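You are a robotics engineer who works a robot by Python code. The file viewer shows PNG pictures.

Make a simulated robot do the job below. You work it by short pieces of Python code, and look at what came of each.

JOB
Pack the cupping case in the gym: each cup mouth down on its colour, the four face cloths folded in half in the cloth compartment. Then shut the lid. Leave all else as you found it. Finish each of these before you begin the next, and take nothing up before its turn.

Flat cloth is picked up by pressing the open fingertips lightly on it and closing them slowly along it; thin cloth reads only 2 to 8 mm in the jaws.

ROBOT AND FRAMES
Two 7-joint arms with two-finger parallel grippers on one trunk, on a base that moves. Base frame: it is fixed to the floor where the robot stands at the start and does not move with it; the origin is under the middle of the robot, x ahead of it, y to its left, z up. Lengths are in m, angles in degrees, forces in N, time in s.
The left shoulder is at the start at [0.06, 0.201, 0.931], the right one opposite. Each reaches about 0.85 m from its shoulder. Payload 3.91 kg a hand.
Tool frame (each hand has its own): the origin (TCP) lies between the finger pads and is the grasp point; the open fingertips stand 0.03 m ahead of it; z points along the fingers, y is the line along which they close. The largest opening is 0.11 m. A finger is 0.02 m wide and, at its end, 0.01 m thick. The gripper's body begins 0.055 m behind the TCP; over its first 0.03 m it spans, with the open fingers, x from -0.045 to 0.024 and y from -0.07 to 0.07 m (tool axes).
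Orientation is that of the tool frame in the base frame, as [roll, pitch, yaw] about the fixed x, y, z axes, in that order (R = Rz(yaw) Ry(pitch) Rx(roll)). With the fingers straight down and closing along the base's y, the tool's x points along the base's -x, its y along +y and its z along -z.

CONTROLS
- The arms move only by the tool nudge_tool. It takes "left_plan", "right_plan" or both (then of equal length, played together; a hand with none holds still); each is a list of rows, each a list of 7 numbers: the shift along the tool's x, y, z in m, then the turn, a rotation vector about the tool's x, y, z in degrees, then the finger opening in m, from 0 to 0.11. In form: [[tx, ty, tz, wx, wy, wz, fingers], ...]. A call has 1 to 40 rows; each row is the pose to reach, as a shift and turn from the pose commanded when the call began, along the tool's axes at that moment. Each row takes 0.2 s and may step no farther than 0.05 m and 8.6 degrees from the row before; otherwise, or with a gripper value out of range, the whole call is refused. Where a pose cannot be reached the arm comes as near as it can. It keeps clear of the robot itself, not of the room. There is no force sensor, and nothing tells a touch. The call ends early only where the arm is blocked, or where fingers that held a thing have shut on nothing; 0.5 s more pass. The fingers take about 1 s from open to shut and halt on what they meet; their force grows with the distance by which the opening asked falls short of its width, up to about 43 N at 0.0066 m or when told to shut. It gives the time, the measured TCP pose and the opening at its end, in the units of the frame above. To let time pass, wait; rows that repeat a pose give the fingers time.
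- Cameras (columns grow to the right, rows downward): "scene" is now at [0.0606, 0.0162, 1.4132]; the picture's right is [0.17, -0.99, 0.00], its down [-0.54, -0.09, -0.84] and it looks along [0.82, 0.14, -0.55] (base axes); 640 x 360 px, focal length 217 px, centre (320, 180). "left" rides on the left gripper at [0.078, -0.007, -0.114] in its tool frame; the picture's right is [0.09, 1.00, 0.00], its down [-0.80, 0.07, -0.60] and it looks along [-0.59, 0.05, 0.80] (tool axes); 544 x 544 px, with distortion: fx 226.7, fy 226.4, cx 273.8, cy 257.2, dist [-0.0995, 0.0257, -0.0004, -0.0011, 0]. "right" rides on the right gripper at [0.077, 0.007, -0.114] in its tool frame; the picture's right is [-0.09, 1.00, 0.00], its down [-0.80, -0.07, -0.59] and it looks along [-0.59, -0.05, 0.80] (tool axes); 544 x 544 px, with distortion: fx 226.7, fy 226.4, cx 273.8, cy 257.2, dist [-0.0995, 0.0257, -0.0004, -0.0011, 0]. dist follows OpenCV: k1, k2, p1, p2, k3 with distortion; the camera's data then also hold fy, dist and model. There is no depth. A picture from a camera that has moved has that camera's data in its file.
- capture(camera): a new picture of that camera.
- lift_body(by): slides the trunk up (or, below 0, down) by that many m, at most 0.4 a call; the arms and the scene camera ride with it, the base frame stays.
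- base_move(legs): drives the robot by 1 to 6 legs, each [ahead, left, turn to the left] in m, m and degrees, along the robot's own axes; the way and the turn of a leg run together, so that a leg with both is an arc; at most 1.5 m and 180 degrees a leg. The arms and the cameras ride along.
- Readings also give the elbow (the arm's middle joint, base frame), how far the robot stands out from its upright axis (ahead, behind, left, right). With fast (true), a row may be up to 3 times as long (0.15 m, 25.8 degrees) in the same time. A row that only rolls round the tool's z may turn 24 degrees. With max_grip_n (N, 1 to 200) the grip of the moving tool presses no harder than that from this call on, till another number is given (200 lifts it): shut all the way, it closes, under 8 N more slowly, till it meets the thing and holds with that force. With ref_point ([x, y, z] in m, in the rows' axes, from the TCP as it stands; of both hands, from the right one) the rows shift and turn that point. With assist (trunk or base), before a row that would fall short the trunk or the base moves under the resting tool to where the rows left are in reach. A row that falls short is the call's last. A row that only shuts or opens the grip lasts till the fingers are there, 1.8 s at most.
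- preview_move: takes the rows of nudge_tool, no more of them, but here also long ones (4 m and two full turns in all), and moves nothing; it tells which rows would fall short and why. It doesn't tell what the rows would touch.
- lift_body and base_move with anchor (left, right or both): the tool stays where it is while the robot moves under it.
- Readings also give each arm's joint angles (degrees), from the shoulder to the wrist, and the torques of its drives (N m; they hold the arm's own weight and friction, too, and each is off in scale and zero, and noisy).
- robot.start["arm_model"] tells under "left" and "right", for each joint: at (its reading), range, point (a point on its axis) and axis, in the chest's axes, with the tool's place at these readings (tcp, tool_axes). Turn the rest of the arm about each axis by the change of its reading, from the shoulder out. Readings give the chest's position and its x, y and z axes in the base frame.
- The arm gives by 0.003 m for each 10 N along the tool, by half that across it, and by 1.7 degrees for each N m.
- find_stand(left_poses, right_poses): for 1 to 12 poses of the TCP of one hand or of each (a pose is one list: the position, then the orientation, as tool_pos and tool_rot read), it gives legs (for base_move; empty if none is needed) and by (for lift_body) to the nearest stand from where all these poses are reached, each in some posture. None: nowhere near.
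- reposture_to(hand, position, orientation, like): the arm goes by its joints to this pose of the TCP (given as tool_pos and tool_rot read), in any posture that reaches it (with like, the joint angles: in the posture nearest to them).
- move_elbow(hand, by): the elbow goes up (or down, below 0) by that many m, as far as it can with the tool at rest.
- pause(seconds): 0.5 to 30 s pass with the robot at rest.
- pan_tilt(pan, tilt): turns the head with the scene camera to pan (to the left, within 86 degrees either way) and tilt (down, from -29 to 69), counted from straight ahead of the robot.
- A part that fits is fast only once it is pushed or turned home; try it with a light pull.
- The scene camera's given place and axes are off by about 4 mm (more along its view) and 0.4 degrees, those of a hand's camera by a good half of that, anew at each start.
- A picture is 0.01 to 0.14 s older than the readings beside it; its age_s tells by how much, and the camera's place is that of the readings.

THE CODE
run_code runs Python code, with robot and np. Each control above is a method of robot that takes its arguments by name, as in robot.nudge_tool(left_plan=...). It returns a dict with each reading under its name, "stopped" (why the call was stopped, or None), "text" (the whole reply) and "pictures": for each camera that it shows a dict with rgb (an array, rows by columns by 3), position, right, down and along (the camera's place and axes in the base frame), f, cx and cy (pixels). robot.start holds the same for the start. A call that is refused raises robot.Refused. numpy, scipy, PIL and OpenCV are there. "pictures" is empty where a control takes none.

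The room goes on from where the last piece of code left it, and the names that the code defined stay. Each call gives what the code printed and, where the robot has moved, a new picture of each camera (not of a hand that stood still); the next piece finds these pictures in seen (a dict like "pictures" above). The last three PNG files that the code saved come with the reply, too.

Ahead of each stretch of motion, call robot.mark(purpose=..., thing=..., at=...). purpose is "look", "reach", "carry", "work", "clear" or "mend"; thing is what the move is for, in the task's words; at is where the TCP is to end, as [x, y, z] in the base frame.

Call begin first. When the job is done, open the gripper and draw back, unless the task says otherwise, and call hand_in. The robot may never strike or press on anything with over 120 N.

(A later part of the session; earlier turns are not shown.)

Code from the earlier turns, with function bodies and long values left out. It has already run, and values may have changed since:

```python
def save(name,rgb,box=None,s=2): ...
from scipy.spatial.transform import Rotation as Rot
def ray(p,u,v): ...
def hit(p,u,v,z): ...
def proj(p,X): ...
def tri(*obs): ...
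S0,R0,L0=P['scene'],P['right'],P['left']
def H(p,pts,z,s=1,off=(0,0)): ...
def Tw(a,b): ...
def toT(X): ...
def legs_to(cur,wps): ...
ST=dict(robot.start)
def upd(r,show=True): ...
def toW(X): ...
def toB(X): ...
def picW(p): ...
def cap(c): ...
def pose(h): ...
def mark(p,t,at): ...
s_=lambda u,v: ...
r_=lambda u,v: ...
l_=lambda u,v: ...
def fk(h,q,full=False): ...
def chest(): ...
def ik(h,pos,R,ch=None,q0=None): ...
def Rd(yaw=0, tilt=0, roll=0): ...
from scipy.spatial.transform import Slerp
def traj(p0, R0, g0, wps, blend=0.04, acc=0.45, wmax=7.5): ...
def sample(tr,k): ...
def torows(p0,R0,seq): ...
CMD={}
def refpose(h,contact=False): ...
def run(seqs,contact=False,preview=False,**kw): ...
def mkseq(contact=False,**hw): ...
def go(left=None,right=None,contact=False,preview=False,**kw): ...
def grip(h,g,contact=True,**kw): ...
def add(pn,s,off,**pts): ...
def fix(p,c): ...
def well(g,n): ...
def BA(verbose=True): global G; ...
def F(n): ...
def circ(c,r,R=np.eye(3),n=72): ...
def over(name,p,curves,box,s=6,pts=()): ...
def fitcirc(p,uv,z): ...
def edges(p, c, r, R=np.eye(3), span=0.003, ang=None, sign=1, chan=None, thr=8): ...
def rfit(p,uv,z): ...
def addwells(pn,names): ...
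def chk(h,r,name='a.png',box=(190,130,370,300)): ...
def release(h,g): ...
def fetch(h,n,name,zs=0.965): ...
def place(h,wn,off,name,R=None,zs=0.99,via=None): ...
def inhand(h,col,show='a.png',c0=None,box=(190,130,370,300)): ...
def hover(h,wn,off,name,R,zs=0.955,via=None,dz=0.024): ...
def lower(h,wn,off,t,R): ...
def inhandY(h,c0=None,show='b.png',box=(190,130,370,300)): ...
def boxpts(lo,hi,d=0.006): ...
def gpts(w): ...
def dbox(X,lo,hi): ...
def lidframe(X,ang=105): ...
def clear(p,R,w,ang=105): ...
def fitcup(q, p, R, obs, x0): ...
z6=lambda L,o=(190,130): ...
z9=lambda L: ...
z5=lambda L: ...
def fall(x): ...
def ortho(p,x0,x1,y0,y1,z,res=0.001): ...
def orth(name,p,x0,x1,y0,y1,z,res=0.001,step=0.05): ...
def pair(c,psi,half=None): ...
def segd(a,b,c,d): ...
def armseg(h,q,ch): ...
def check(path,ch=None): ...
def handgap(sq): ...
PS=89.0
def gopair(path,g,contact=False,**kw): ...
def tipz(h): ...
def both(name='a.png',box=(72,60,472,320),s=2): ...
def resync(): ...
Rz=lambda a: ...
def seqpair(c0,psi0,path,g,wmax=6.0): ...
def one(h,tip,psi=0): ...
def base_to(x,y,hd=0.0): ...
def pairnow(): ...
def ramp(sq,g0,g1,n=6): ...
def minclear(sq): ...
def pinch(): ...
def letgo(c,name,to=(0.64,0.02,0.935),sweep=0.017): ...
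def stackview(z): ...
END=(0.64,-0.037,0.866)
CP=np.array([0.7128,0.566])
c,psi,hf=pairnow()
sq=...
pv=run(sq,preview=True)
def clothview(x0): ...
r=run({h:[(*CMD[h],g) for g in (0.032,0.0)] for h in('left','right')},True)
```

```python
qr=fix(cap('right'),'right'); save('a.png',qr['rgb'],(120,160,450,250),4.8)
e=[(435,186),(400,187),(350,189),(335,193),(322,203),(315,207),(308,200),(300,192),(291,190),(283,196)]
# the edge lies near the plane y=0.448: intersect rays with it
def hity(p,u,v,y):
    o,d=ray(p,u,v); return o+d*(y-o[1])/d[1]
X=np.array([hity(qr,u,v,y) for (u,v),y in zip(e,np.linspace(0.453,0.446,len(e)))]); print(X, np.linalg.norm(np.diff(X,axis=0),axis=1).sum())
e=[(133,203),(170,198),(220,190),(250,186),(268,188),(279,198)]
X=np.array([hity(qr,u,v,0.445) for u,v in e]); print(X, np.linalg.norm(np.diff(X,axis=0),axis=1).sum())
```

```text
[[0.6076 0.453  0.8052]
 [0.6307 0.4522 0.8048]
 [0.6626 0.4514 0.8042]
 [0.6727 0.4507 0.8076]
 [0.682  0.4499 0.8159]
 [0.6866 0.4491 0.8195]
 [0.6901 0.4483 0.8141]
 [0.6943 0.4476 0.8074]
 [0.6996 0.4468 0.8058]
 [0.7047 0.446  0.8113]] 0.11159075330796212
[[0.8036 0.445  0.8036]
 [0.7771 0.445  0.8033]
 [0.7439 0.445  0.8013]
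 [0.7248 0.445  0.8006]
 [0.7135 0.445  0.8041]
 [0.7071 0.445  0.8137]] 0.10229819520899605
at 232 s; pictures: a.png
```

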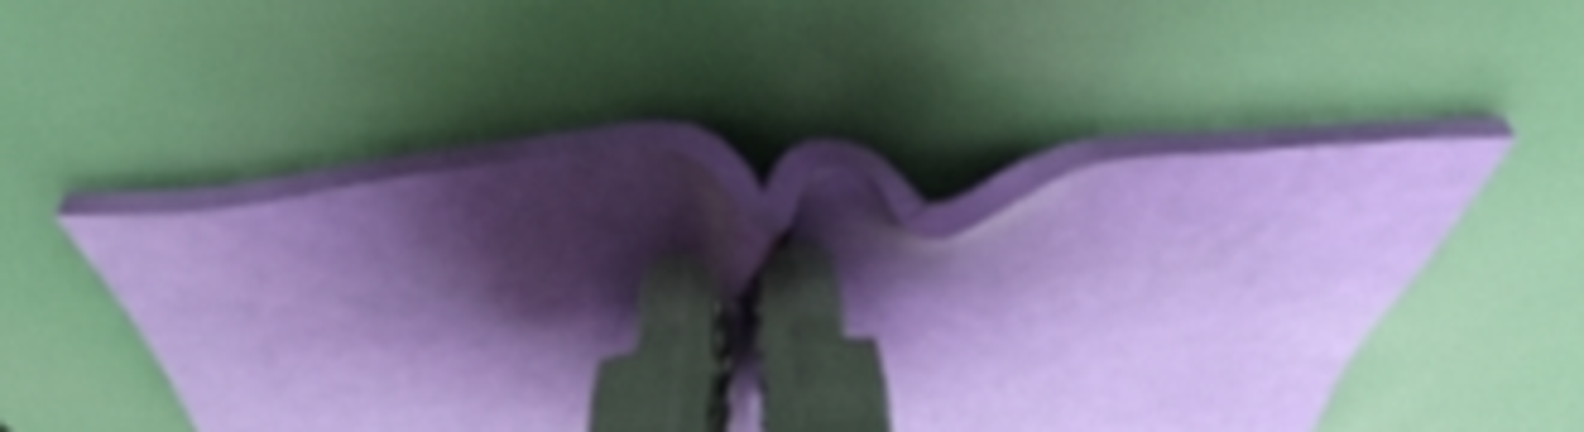

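```python
c,psi,hf=pairnow(); print(c,psi,hf)
path=[((0.705,c[1],0.945),psi,0.1,0.03),((0.665,0.535,0.95),40,0.15,0.05),((0.64,0.465,0.945),0,0.12)]
sq=seqpair(c,psi,path,0.0); pv=run(sq,preview=True); print(pv)
assert 'every row' in pv
mark("carry","the purple face cloth",pair((0.64,-0.034,0.874),0)['left'][0])
run(sq)
assert ST['left_gripper_width']>0.002 and ST['right_gripper_width']>0.002
base_to(0.068,0.035)
print(pairnow(),ST['left_gripper_width'],ST['right_gripper_width']); both(box=(122,0,522,300))
```

```text
[0.7137 0.5674 0.8034] 89.25742744362236 0.09492083679387474
every row is in reach
left at [0.7327 0.4647 0.9747] err mm [-0.9 -0.3 -1.7] deg [ 0.1 -0.1  0. ] w 0.0042 q [-23.6, 62.6, -27.8, 56.3, 3.1, 55.5, 8.2]
right at [0.5376 0.4651 0.9752] err mm [-0.8  0.1 -1.4] deg [ 0.1  0.2 -0.2] w 0.0046 q [-42.6, 53.3, 0.4, 90.8, -46.8, 42.4, 76.2]
base [0.0677 0.0333 1.1085] -0.25 None
(array([0.6388, 0.1368, 0.9429]), np.float64(-0.08866791362769044), np.float64(0.09496505342261084)) 0.0042 0.0046
at 240 s; pictures: scene, right, left, a.png
```

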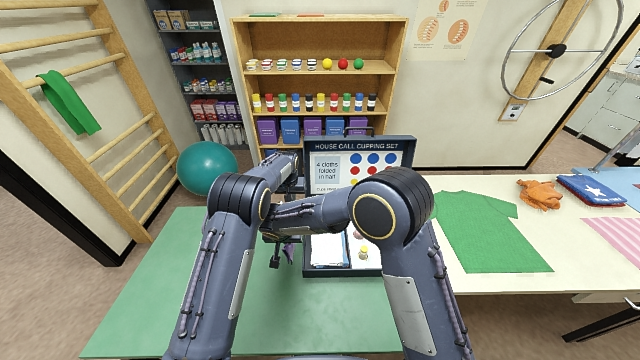

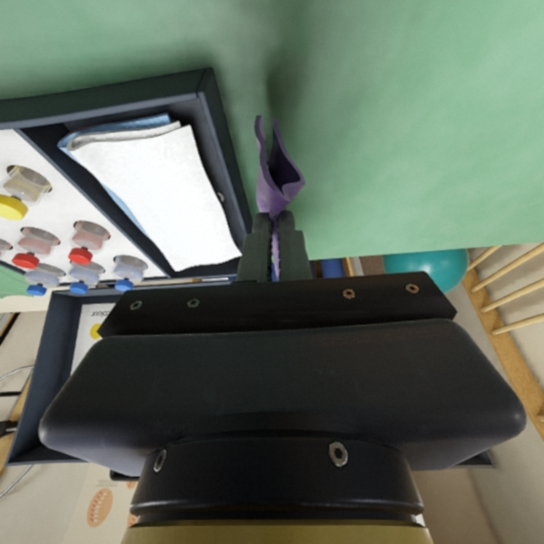

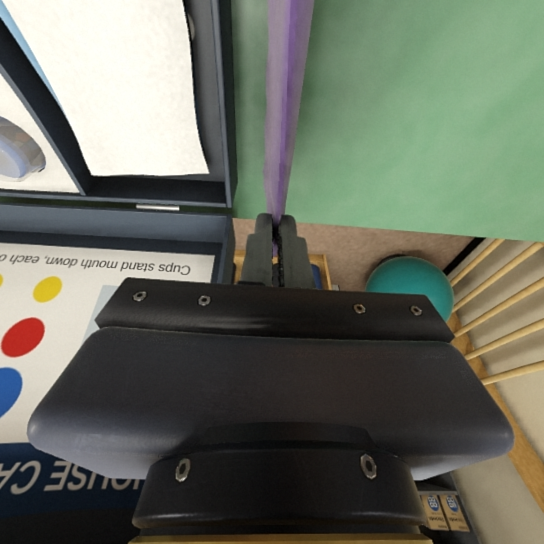

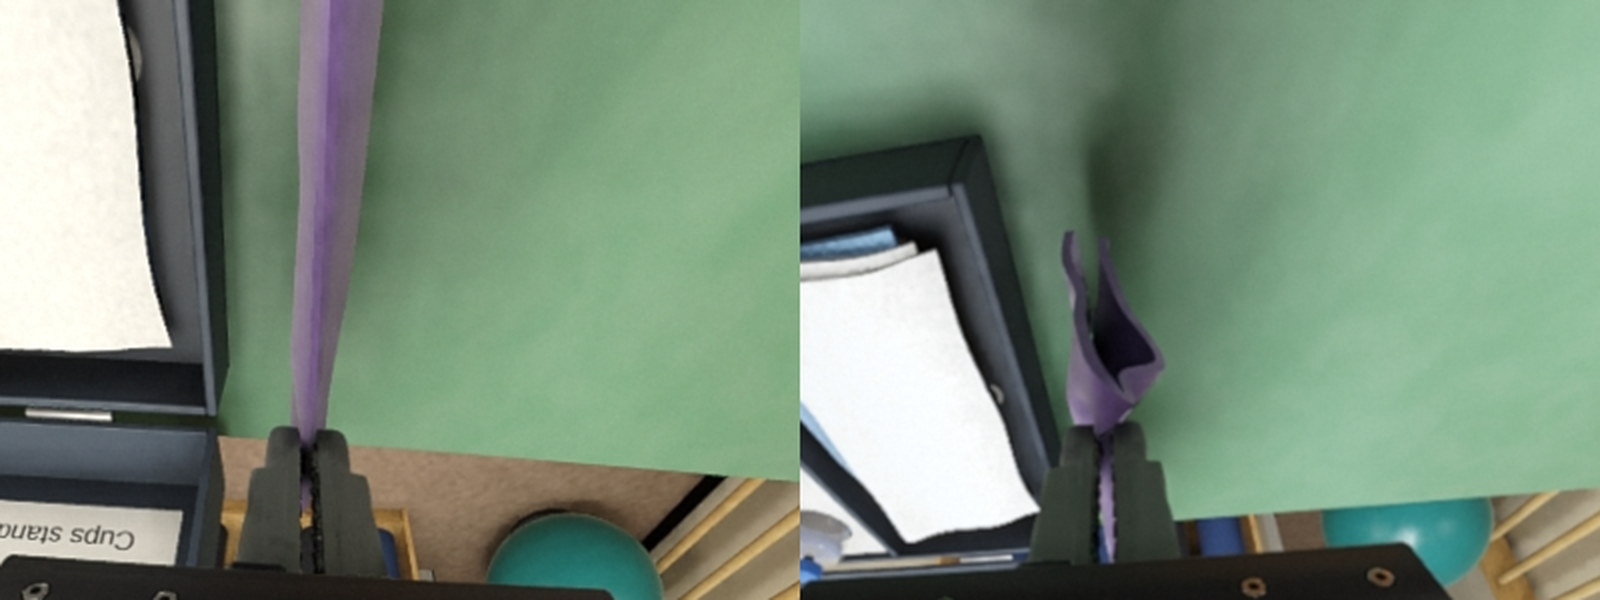

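```python
END=(0.64,-0.034,0.874)
LAY=[((0.64,0.08,0.917),0,0.09,0.03),((0.64,0.01,0.888),0,0.09,0.03),(END,0,0.06)]
c,psi,hf=pairnow()
sq=seqpair(c,psi,LAY,0.0); pv=run(sq,preview=True); print(pv)
assert 'every row' in pv
run(sq); both(box=(122,0,522,300))
```

```text
every row is in reach
left at [ 0.7334 -0.0348  0.9053] err mm [-0.2 -0.8 -0.1] deg [ 0.2 -0.1  0. ] w 0.0042 q [-31.1, 84.2, -26.8, 33.5, 3.6, 61.5, 25.0]
right at [ 0.5387 -0.0355  0.9057] err mm [ 0.3 -1.5  0.1] deg [ 0.2  0.2 -0.3] w 0.0046 q [-33.4, 47.7, -16.3, 112.5, -62.5, 15.9, 79.7]
at 245 s; pictures: scene, right, left, a.png
```

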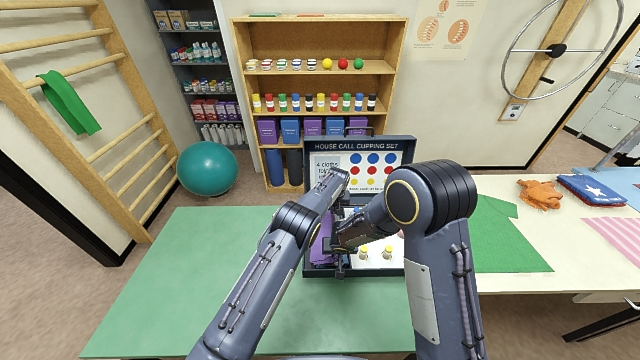

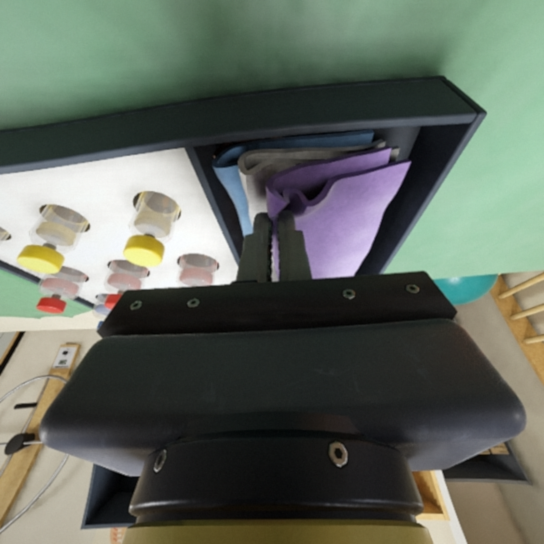

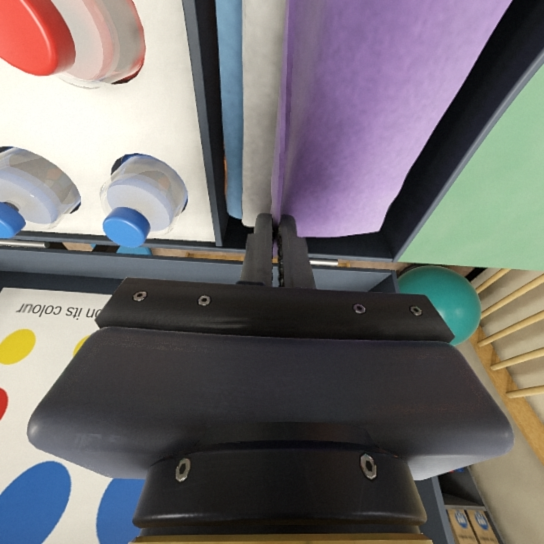

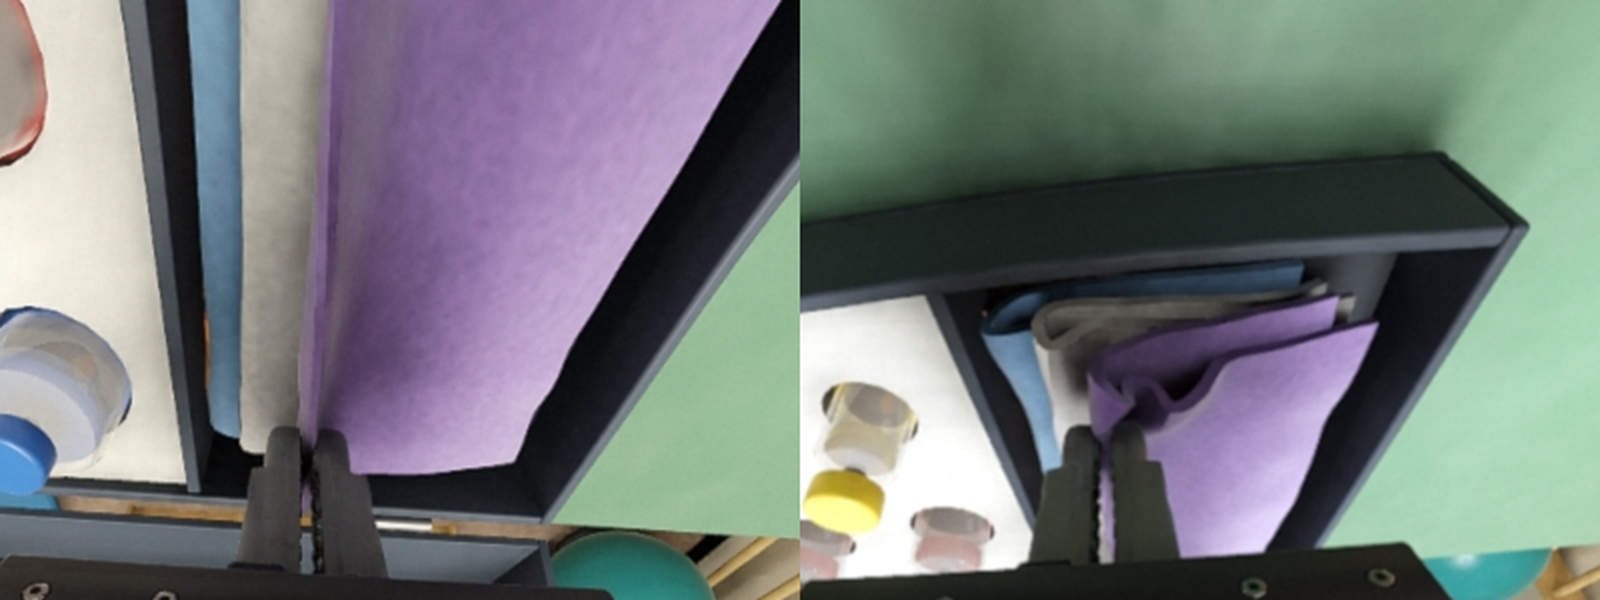

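```python
letgo(END,"the purple face cloth",sweep=0.024); stackview(0.843)
```

```text
left at [ 0.7339 -0.0348  0.9057] err mm [ 0.3 -0.8  0.3] deg [ 0.2 -0.1  0. ] w 0.0202 q [-31.0, 84.3, -26.8, 33.1, 3.6, 61.9, 25.0]
right at [ 0.5387 -0.036   0.906 ] err mm [ 0.3 -2.   0.4] deg [0.2 0.3 0.2] w 0.0195 q [-33.0, 47.5, -16.0, 112.5, -62.5, 15.9, 79.0]
every row is in reach
left at [0.734  0.0198 0.9663] err mm [ 0.4 -0.2 -0.1] deg [ 0.2 -0.   0. ] w 0.0202 q [-30.3, 73.0, -26.6, 43.0, 2.4, 62.0, 19.9]
right at [0.5387 0.0192 0.9669] err mm [ 0.3 -0.8  0.3] deg [0.2 0.3 0.2] w 0.0195 q [-34.5, 42.5, -5.4, 106.8, -51.3, 31.0, 71.2]
at 249 s; pictures: scene, right, left, a.png, b.png
```

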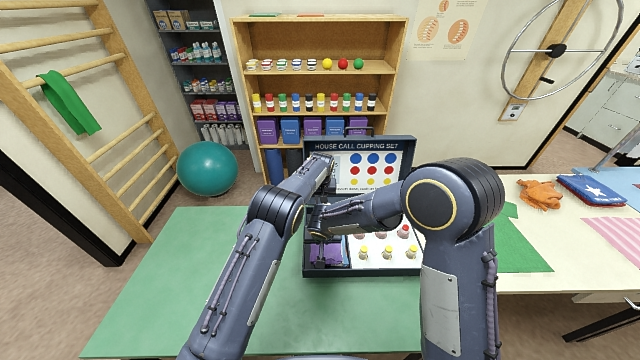

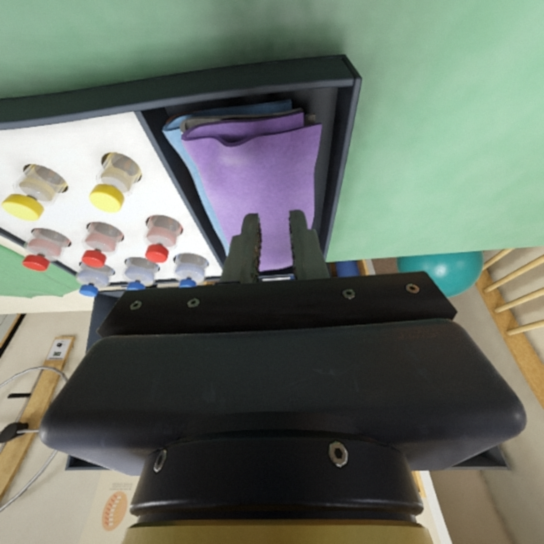

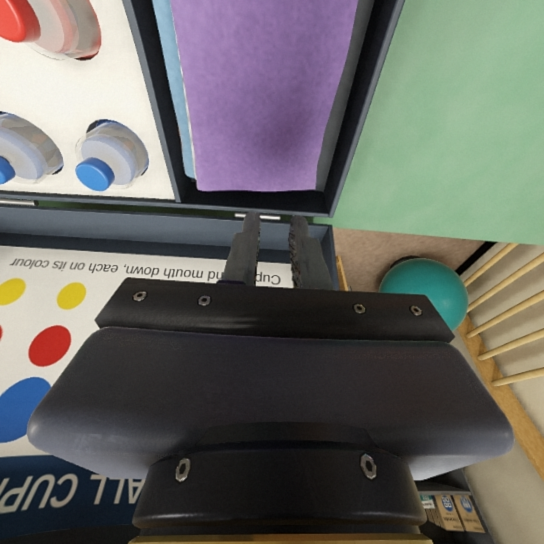

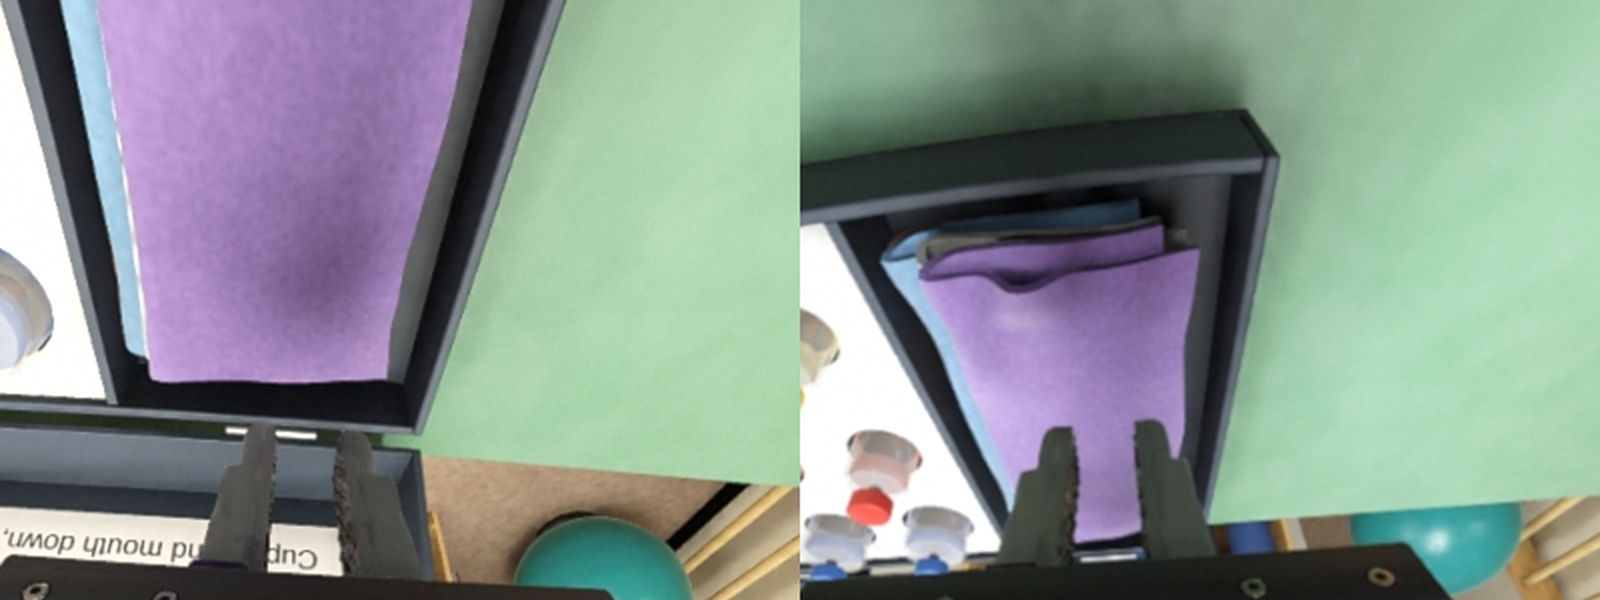

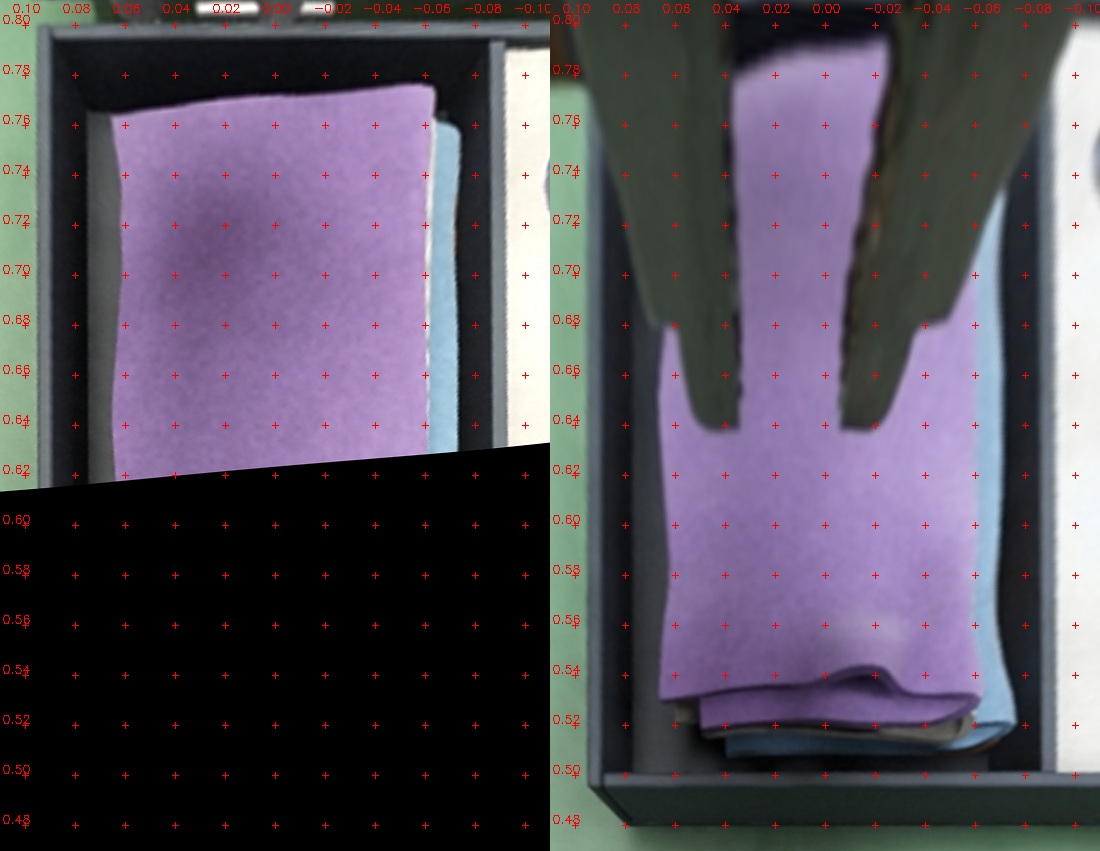

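```python
S0w=fix(picW(S0),'scene'); S=fix(cap('scene'),'scene')
s6=lambda u,v:(F('S6'),u/7+275,v/7+125); s5=lambda u,v:(F('S5'),u/6+270,v/6+110); s0=lambda u,v:(S0w,u/9+230,v/9+100)
for n,o in dict(barL=[s6(437,24),s5(397,64),s0(497,219)],barR=[s6(632,25),s5(552,64),s0(325,154)],footL=[s6(437,85),s5(397,110),s0(535,313)],footR=[s6(628,85),s5(548,110),s0(358,240)],
   rimL=[s6(140,108),s5(160,130),s0(940,412)],rimR=[s6(935,108),s5(795,128),s0(195,117)],backL=[s6(152,78),s5(170,108),s0(815,517)],backR=[s6(900,75),s5(765,103),s0(84,186)]).items():
    X,e=tri(*o); print(n,X,e,lidframe(X[None],104.1)[0])
q=F('L11'); print('hinge',tri((q,921/4+150,897/4+60),s6(335,563)),tri((q,928/4+150,870/4+60),s6(255,563)))
save('a.png',S['rgb'],(290,110,440,290),6)
```

```text
barL [ 0.9078 -0.0805  1.1821] [0.0008, 0.0014, 0.0012] [ 0.3404 -0.0805  0.0328]
barR [ 0.9058 -0.1901  1.1813] [0.0005, 0.0009, 0.0004] [ 0.3391 -0.1901  0.0311]
footL [ 0.8982 -0.0802  1.1483] [0.0009, 0.002, 0.0028] [ 0.3053 -0.0802  0.0317]
footR [ 0.898  -0.1898  1.1476] [0.0012, 0.0013, 0.0019] [ 0.3045 -0.1898  0.0318]
rimL [0.8679 0.0875 1.1519] [0.0012, 0.0018, 0.0021] [0.3014 0.0875 0.0015]
rimR [ 0.8663 -0.358   1.1509] [0.0013, 0.0014, 0.0027] [ 0.3    -0.358   0.0002]
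backL [0.9265 0.0863 1.1378] [0.0019, 0.0033, 0.0047] [0.3019 0.0863 0.0618]
backR [ 0.9266 -0.358   1.1371] [0.0019, 0.0018, 0.0013] [ 0.3013 -0.358   0.0621]
hinge (array([ 0.8301, -0.0219,  0.8189]), [0.003, 0.003]) (array([0.7924, 0.0305, 0.8632]), [0.0009, 0.0009])
at 249 s; pictures: a.png
```

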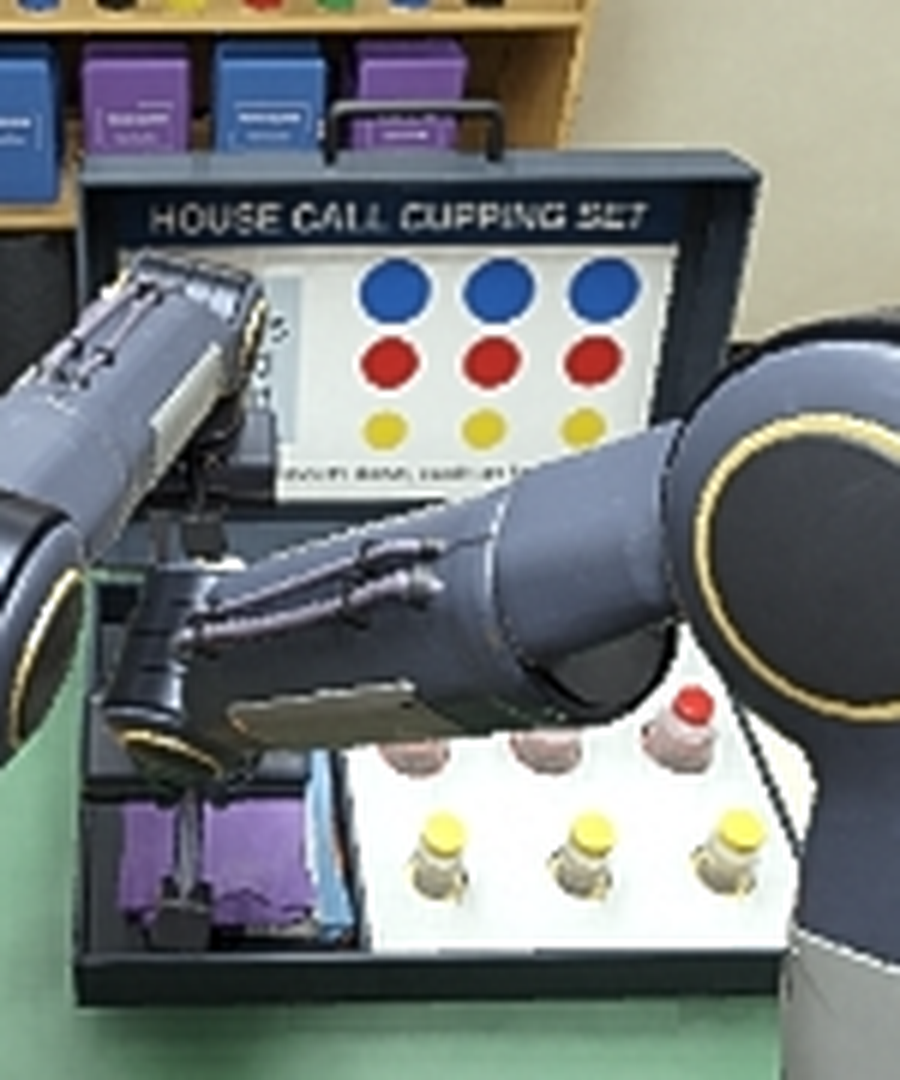

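```python
HINGE=np.array([0.793,0,0.8595]); BAR=np.array([0.9068,-0.135,1.1817]); A0=104.1
def Rh(th): return Rot.from_euler('y',-(90-th),degrees=True).as_matrix()@Rd(90)
def barat(al):
    d=BAR-HINGE; return HINGE+Rot.from_euler('y',al-A0,degrees=True).as_matrix()@d
def lidpose(al):
    th=14+(75-14)*np.clip((A0-al)/A0,0,1); R=Rh(th); return barat(al)-R@np.array([0,0,0.017]),R
q0=ST['right_joint angles']
for al in(104.1,90,70,50,30,15,0):
    p,R=lidpose(al); s_=ik('right',p,R,None,q0); q0=s_[0]; print(al,barat(al),s_,clear(p,R,0.01,al))
p0,R0=lidpose(A0); pre=p0-R0[:,2]*0.065+[0,0,0.002]
pl,Rl=pose('left')
wl=[([0.70,0.14,0.985],Rl,0.03,0.2,0.05),([0.45,0.33,1.03],Rd(0,0),0.06,0.22)]
wr=[([0.56,-0.08,1.0],Rot.from_matrix(Slerp([0,1],Rot.from_matrix([pose('right')[1],R0]))(0.25).as_matrix()).as_matrix(),0.025,0.12,0.05),(pre-R0[:,2]*0.05,R0,0.032,0.22,0.03),(pre,R0,0.032,0.12)]
sq=mkseq(left=wl,right=wr); print(len(sq['left']),handgap(sq),minclear(sq)); pv=run(sq,preview=True); print(pv)
assert 'every row' in pv and minclear(sq)['lid']>0.012 and handgap(sq)>0.035
mark("reach","the lid's handle",p0)
run(sq)
qr=fix(cap('right'),'right')
over('a.png',qr,[np.linspace(BAR+[0,0.055,0],BAR-[0,0.055,0],20),np.linspace([0.8675,0.088,1.1515],[0.8665,-0.358,1.151],60)],(130,20,430,320),4);
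```

```text
104.1 [ 0.9068 -0.135   1.1817] (array([ -19.,   56.,  -25.,   53., -109.,    3.,   21.]), 0.0, 0.0) {'case': np.float64(0.2738), 'lid': np.float64(0.0132), 'table': np.float64(0.3282)}
90 [ 0.8249 -0.135   1.1997] (array([-15.,  39.,  -6.,  72., -83.,  15., -19.]), 0.0, 0.0) {'case': np.float64(0.3032), 'lid': np.float64(0.0164), 'table': np.float64(0.3592)}
70 [ 0.7066 -0.135   1.1901] (array([-14.,  22.,   1.,  93., -69.,  26., -32.]), 0.0, 0.0) {'case': np.float64(0.3114), 'lid': np.float64(0.0159), 'table': np.float64(0.3674)}
50 [ 0.5987 -0.135   1.1406] (array([-15.,  12.,   3., 110., -60.,  31., -35.]), 0.0, 0.0) {'case': np.float64(0.2618), 'lid': np.float64(0.0211), 'table': np.float64(0.3178)}
30 [ 0.5143 -0.135   1.0572] (array([-15.,  10.,   2., 124., -59.,  31., -31.]), 0.0, 0.0) {'case': np.float64(0.1792), 'lid': np.float64(0.0168), 'table': np.float64(0.2352)}
15 [ 0.4726 -0.135   0.9783] (array([-15.,  17.,  -2., 131., -66.,  25., -22.]), 0.0, 0.0) {'case': np.float64(0.1046), 'lid': np.float64(0.0154), 'table': np.float64(0.1574)}
0 [ 0.4528 -0.135   0.8914] (array([-14.,  33.,  -8., 131., -78.,  17.,  -9.]), 0.0, 0.0) {'case': np.float64(0.0306), 'lid': np.float64(0.0153), 'table': np.float64(0.0719)}
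18 0.043254610556152345 {'case': 0.077, 'lid': 0.0277, 'table': 0.133}
every row is in reach
left at [0.4504 0.3301 1.0293] err mm [ 0.4  0.1 -0.7] deg [ 0.  -0.  -0.3] w 0.0592 q [-25.3, 14.7, -39.2, 113.0, -13.3, 51.7, -4.7]
right at [ 0.8255 -0.1363  1.2052] err mm [-1.8 -1.3  1.7] deg [-0.1 -0.3 -0.1] w 0.0325 q [-19.8, 42.2, -17.6, 73.3, -138.3, 12.2, 42.3]
at 253 s; pictures: scene, right, left, a.png
```

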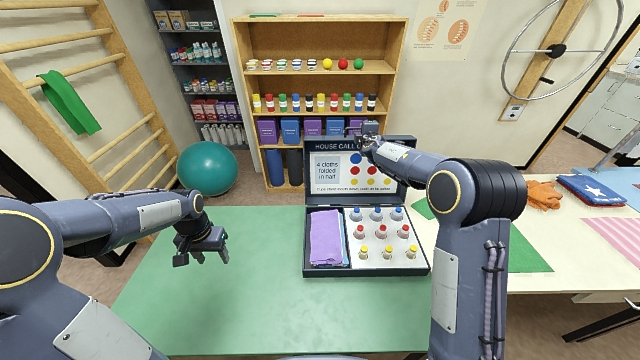

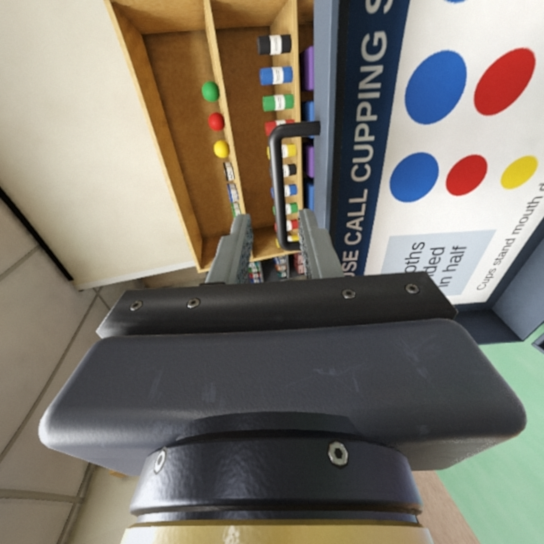

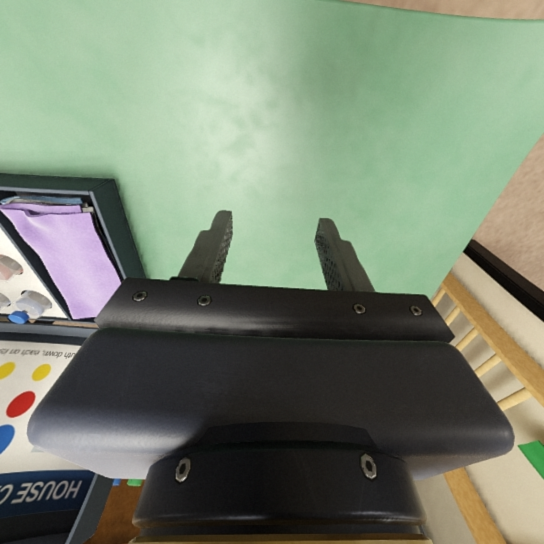

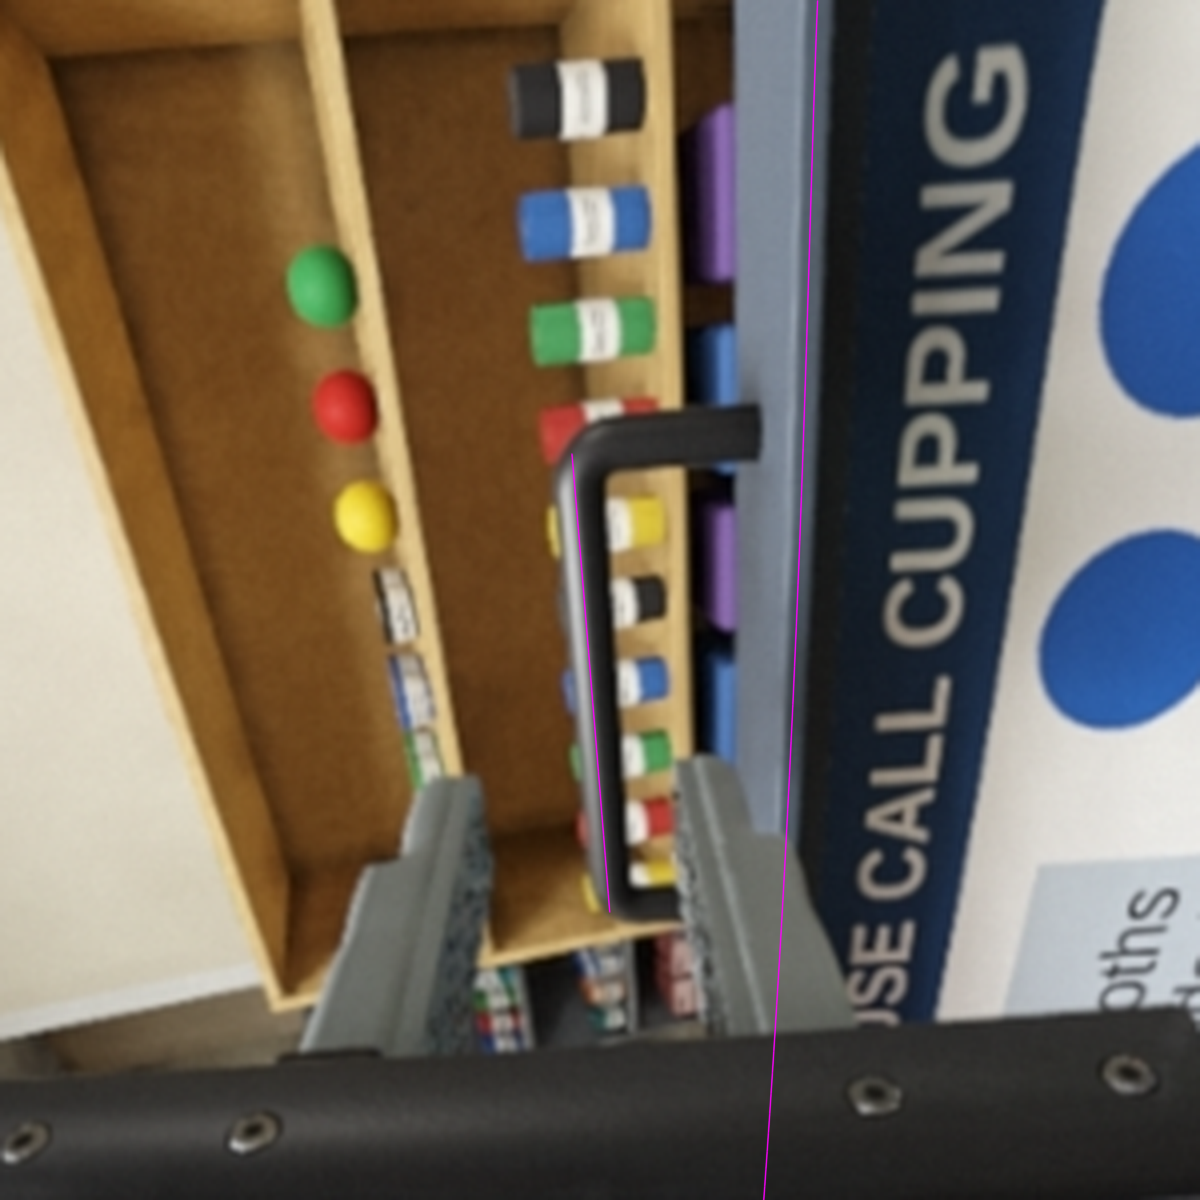

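```python
S=fix(cap('scene'),'scene')
over('b.png',S,[circ(well(G,'w'+c_+k)*[1,1,0]+[0,0,0.8995],0.0126) for c_ in 'YRB' for k in 'lmr'],(295,195,440,285),10)
BAR=np.array([0.9062,-0.135,1.1806]); p0,R0=lidpose(A0)
go(right=[(p0+[0,0,0.001],R0,0.032,0.06)])
grip('right',0.0,max_grip_n=14)
save('a.png',cap('right')['rgb'],(130,60,430,320),4)
```

```text
right at [ 0.8897 -0.1349  1.1861] err mm [-0.   0.1  0.4] deg [-0.1 -0.1 -0.1] w 0.0325 q [-20.5, 56.2, -29.4, 54.0, -130.4, 2.2, 44.9]
right at [ 0.8898 -0.1349  1.1847] err mm [ 0.1  0.1 -1. ] deg [ 0.1  0.1 -0.1] w 0.0109 q [-20.7, 56.3, -29.8, 54.0, -129.7, 1.9, 44.7]
at 257 s; pictures: scene, right, b.png, a.png
```

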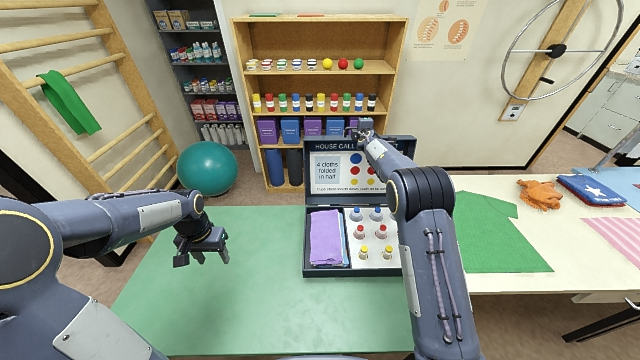

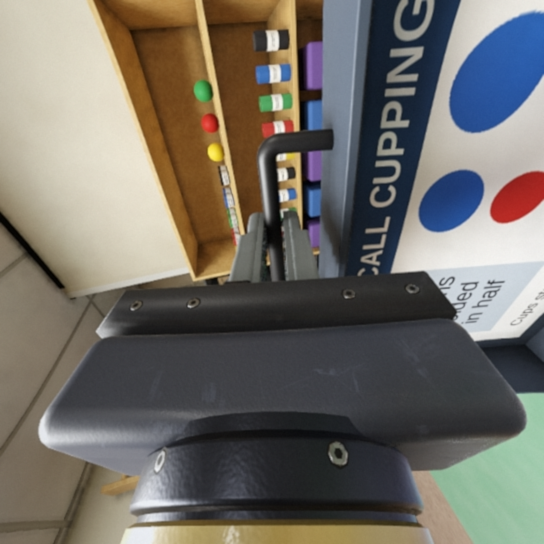

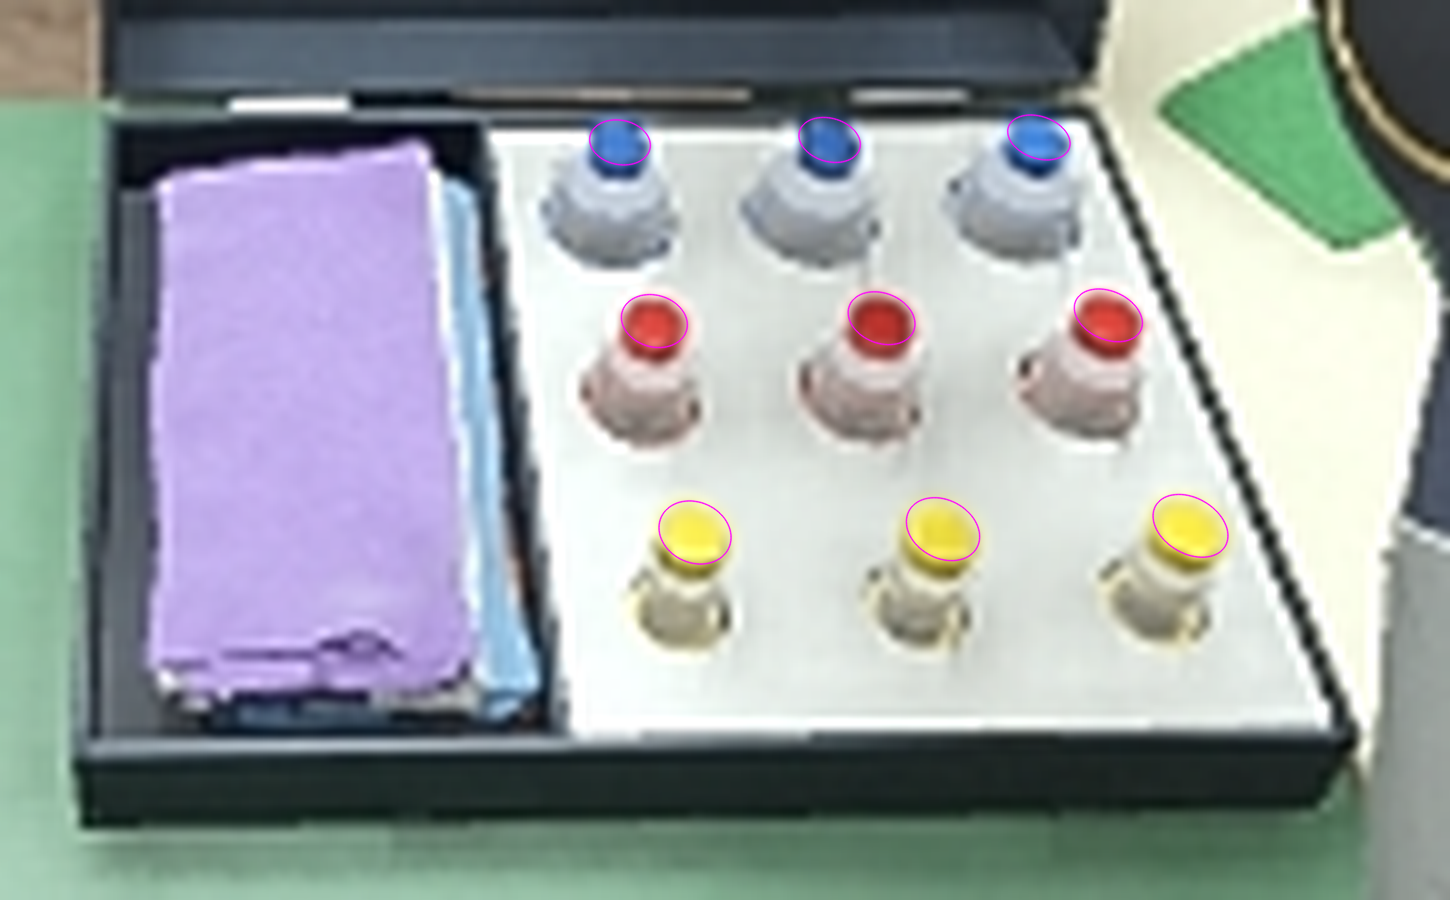

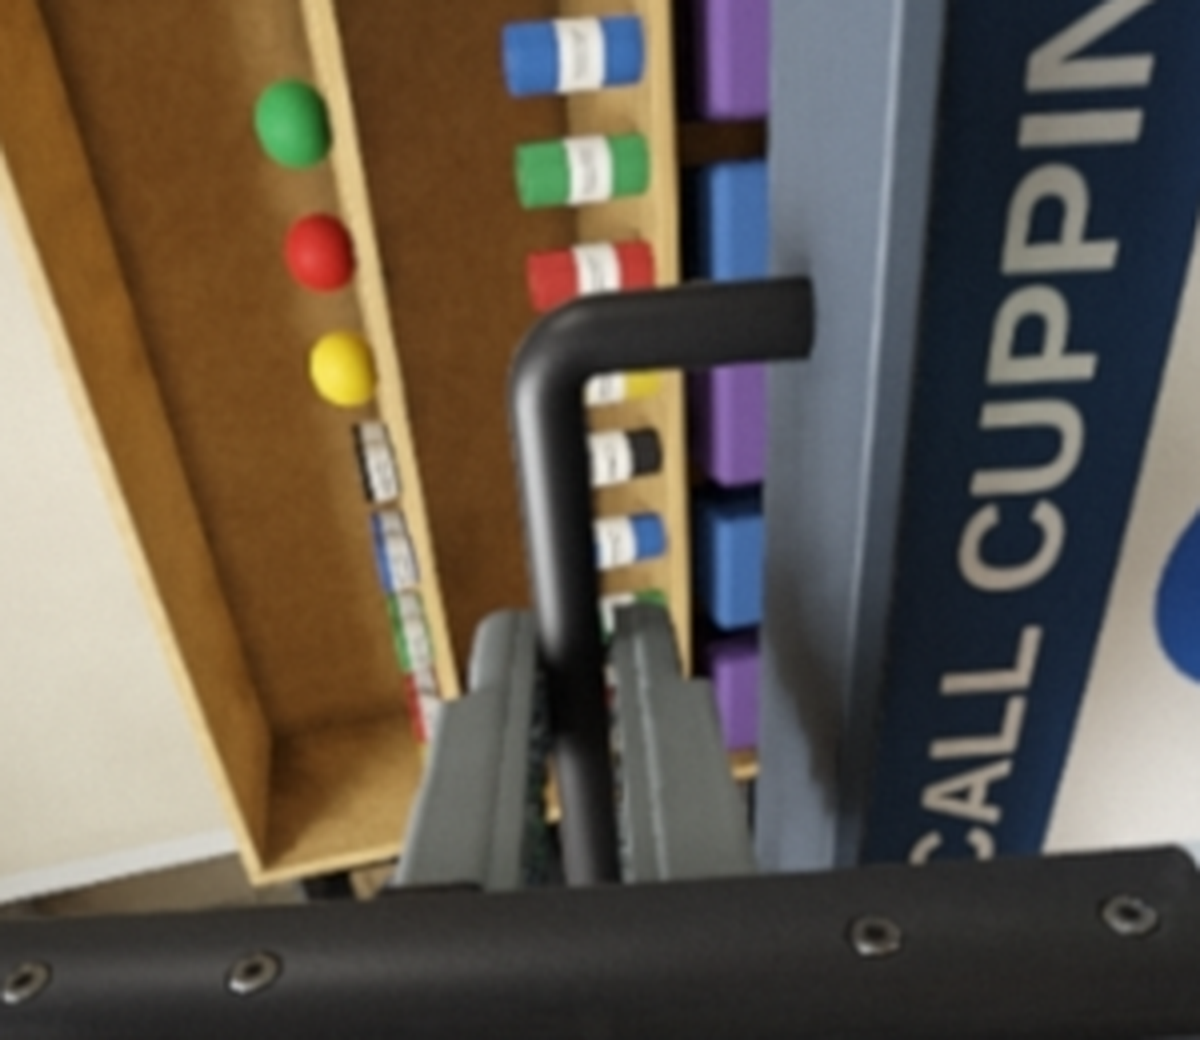

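```python
def arc(a0,a1,n):
    s=np.linspace(0,1,n+1)[1:]; w=np.interp(np.linspace(0,1,201),[0,0.2,0.8,1],[0.15,1,1,0.2]); cum=np.r_[0,np.cumsum(w[1:]+w[:-1])]; cum/=cum[-1]
    return {'right':[(*lidpose(a0+(a1-a0)*np.interp(x,np.linspace(0,1,201),cum)),0.0) for x in s]}
sq=arc(A0,14,26); pv=run(sq,preview=True); print(pv); assert 'every row' in pv
mark("work","the lid",lidpose(0)[0])
run(sq); print(ST['right_joint torques'])
save('a.png',cap('right')['rgb'],(100,20,480,320),3.5)
```

```text
every row is in reach
right at [ 0.4649 -0.1356  0.9883] err mm [-0.1 -0.6  0.5] deg [-0.3 -0.4  0.3] w 0.0109 q [-67.5, 36.5, -67.3, 131.5, -134.2, -14.6, 53.8]
[-2.07, -3.61, -2.75, -3.57, 0.14, 0.63, 0.18]
at 263 s; pictures: scene, right, a.png
```

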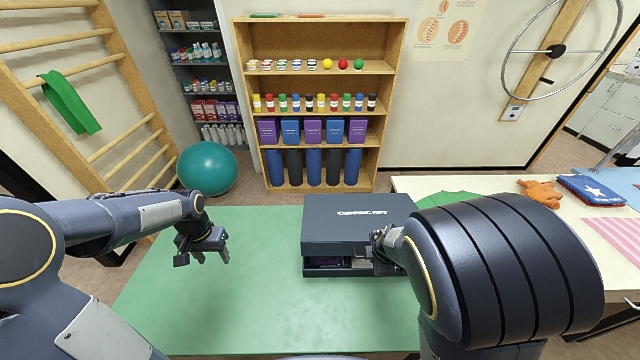

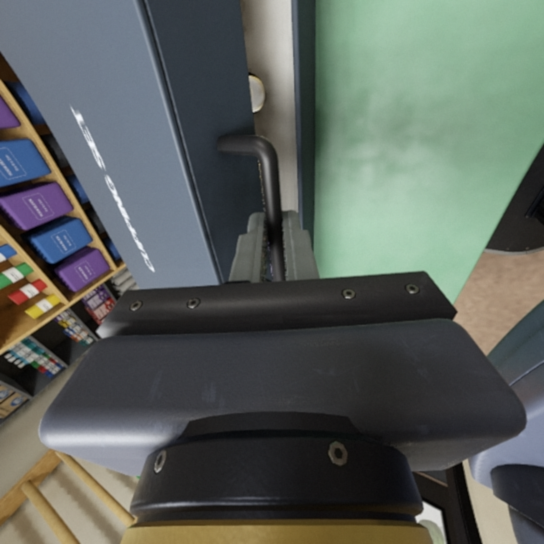

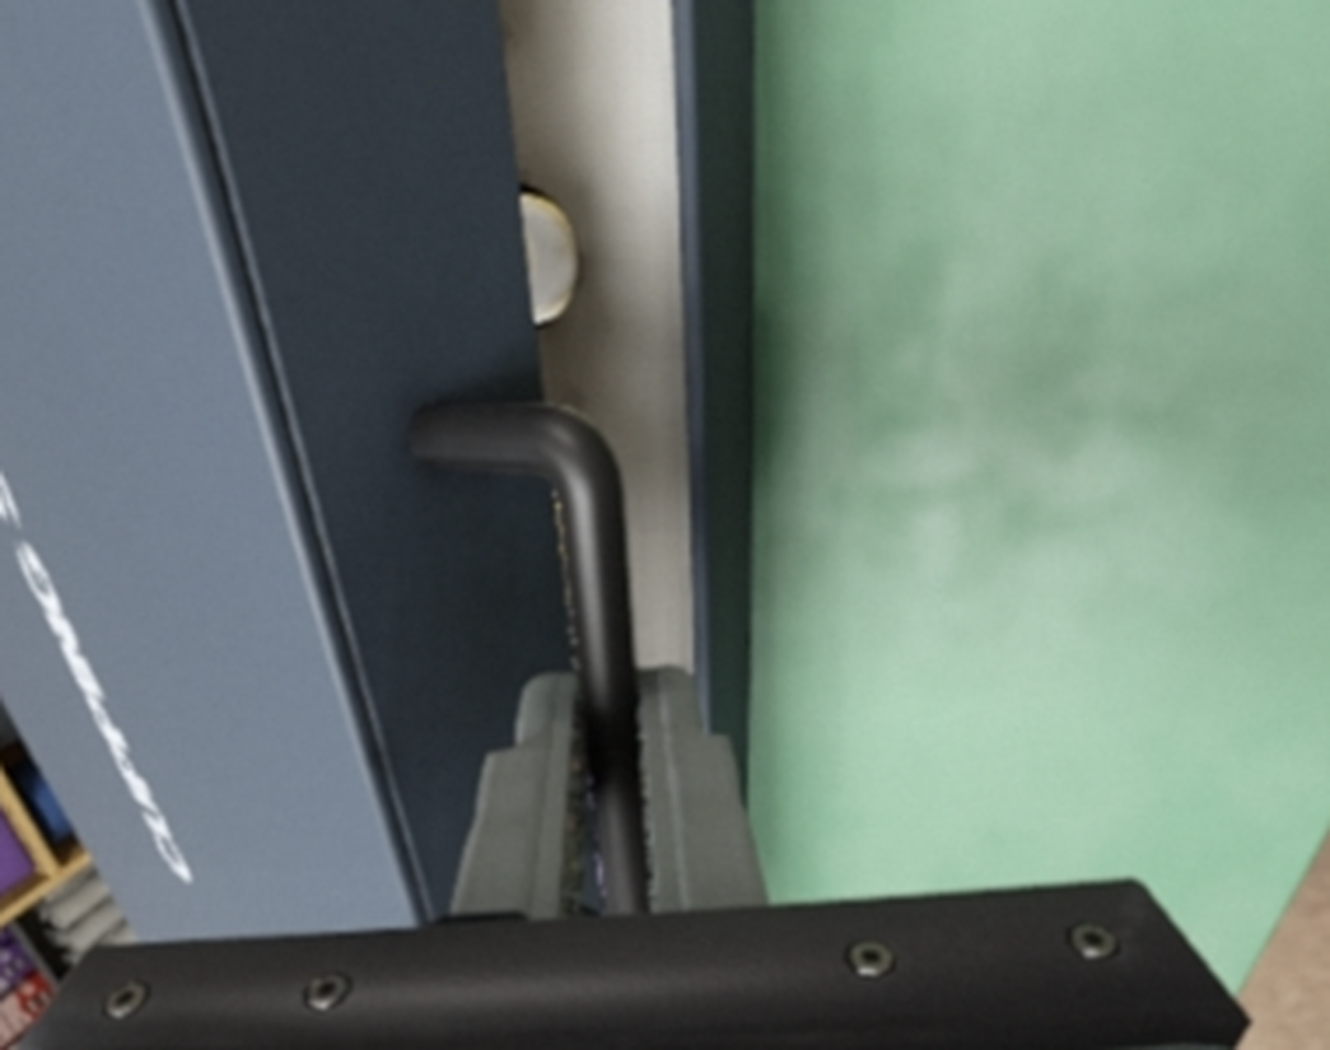

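```python
sq=arc(14,-0.6,10); pv=run(sq,True,preview=True); print(pv); assert 'every row' in pv
run(sq,True); print(ST['right_joint torques']); p,R=pose('right'); print('bar',p+R@np.array([0,0,0.017]),barat(0))
save('a.png',cap('right')['rgb'],(100,20,480,320),3.5)
```

```text
every row is in reach
right at [ 0.4494 -0.1357  0.9086] err mm [ 0.1 -0.7  4.7] deg [-0.3 -0.3  0.4] w 0.0109 q [-42.9, 41.5, -42.7, 130.7, -129.9, -6.0, 48.4]
[-1.28, -3.61, -1.67, -0.78, 0.11, -0.08, 0.16]
bar [ 0.4538 -0.1358  0.8922] [ 0.454  -0.135   0.8911]
at 265 s; pictures: scene, right, a.png
```

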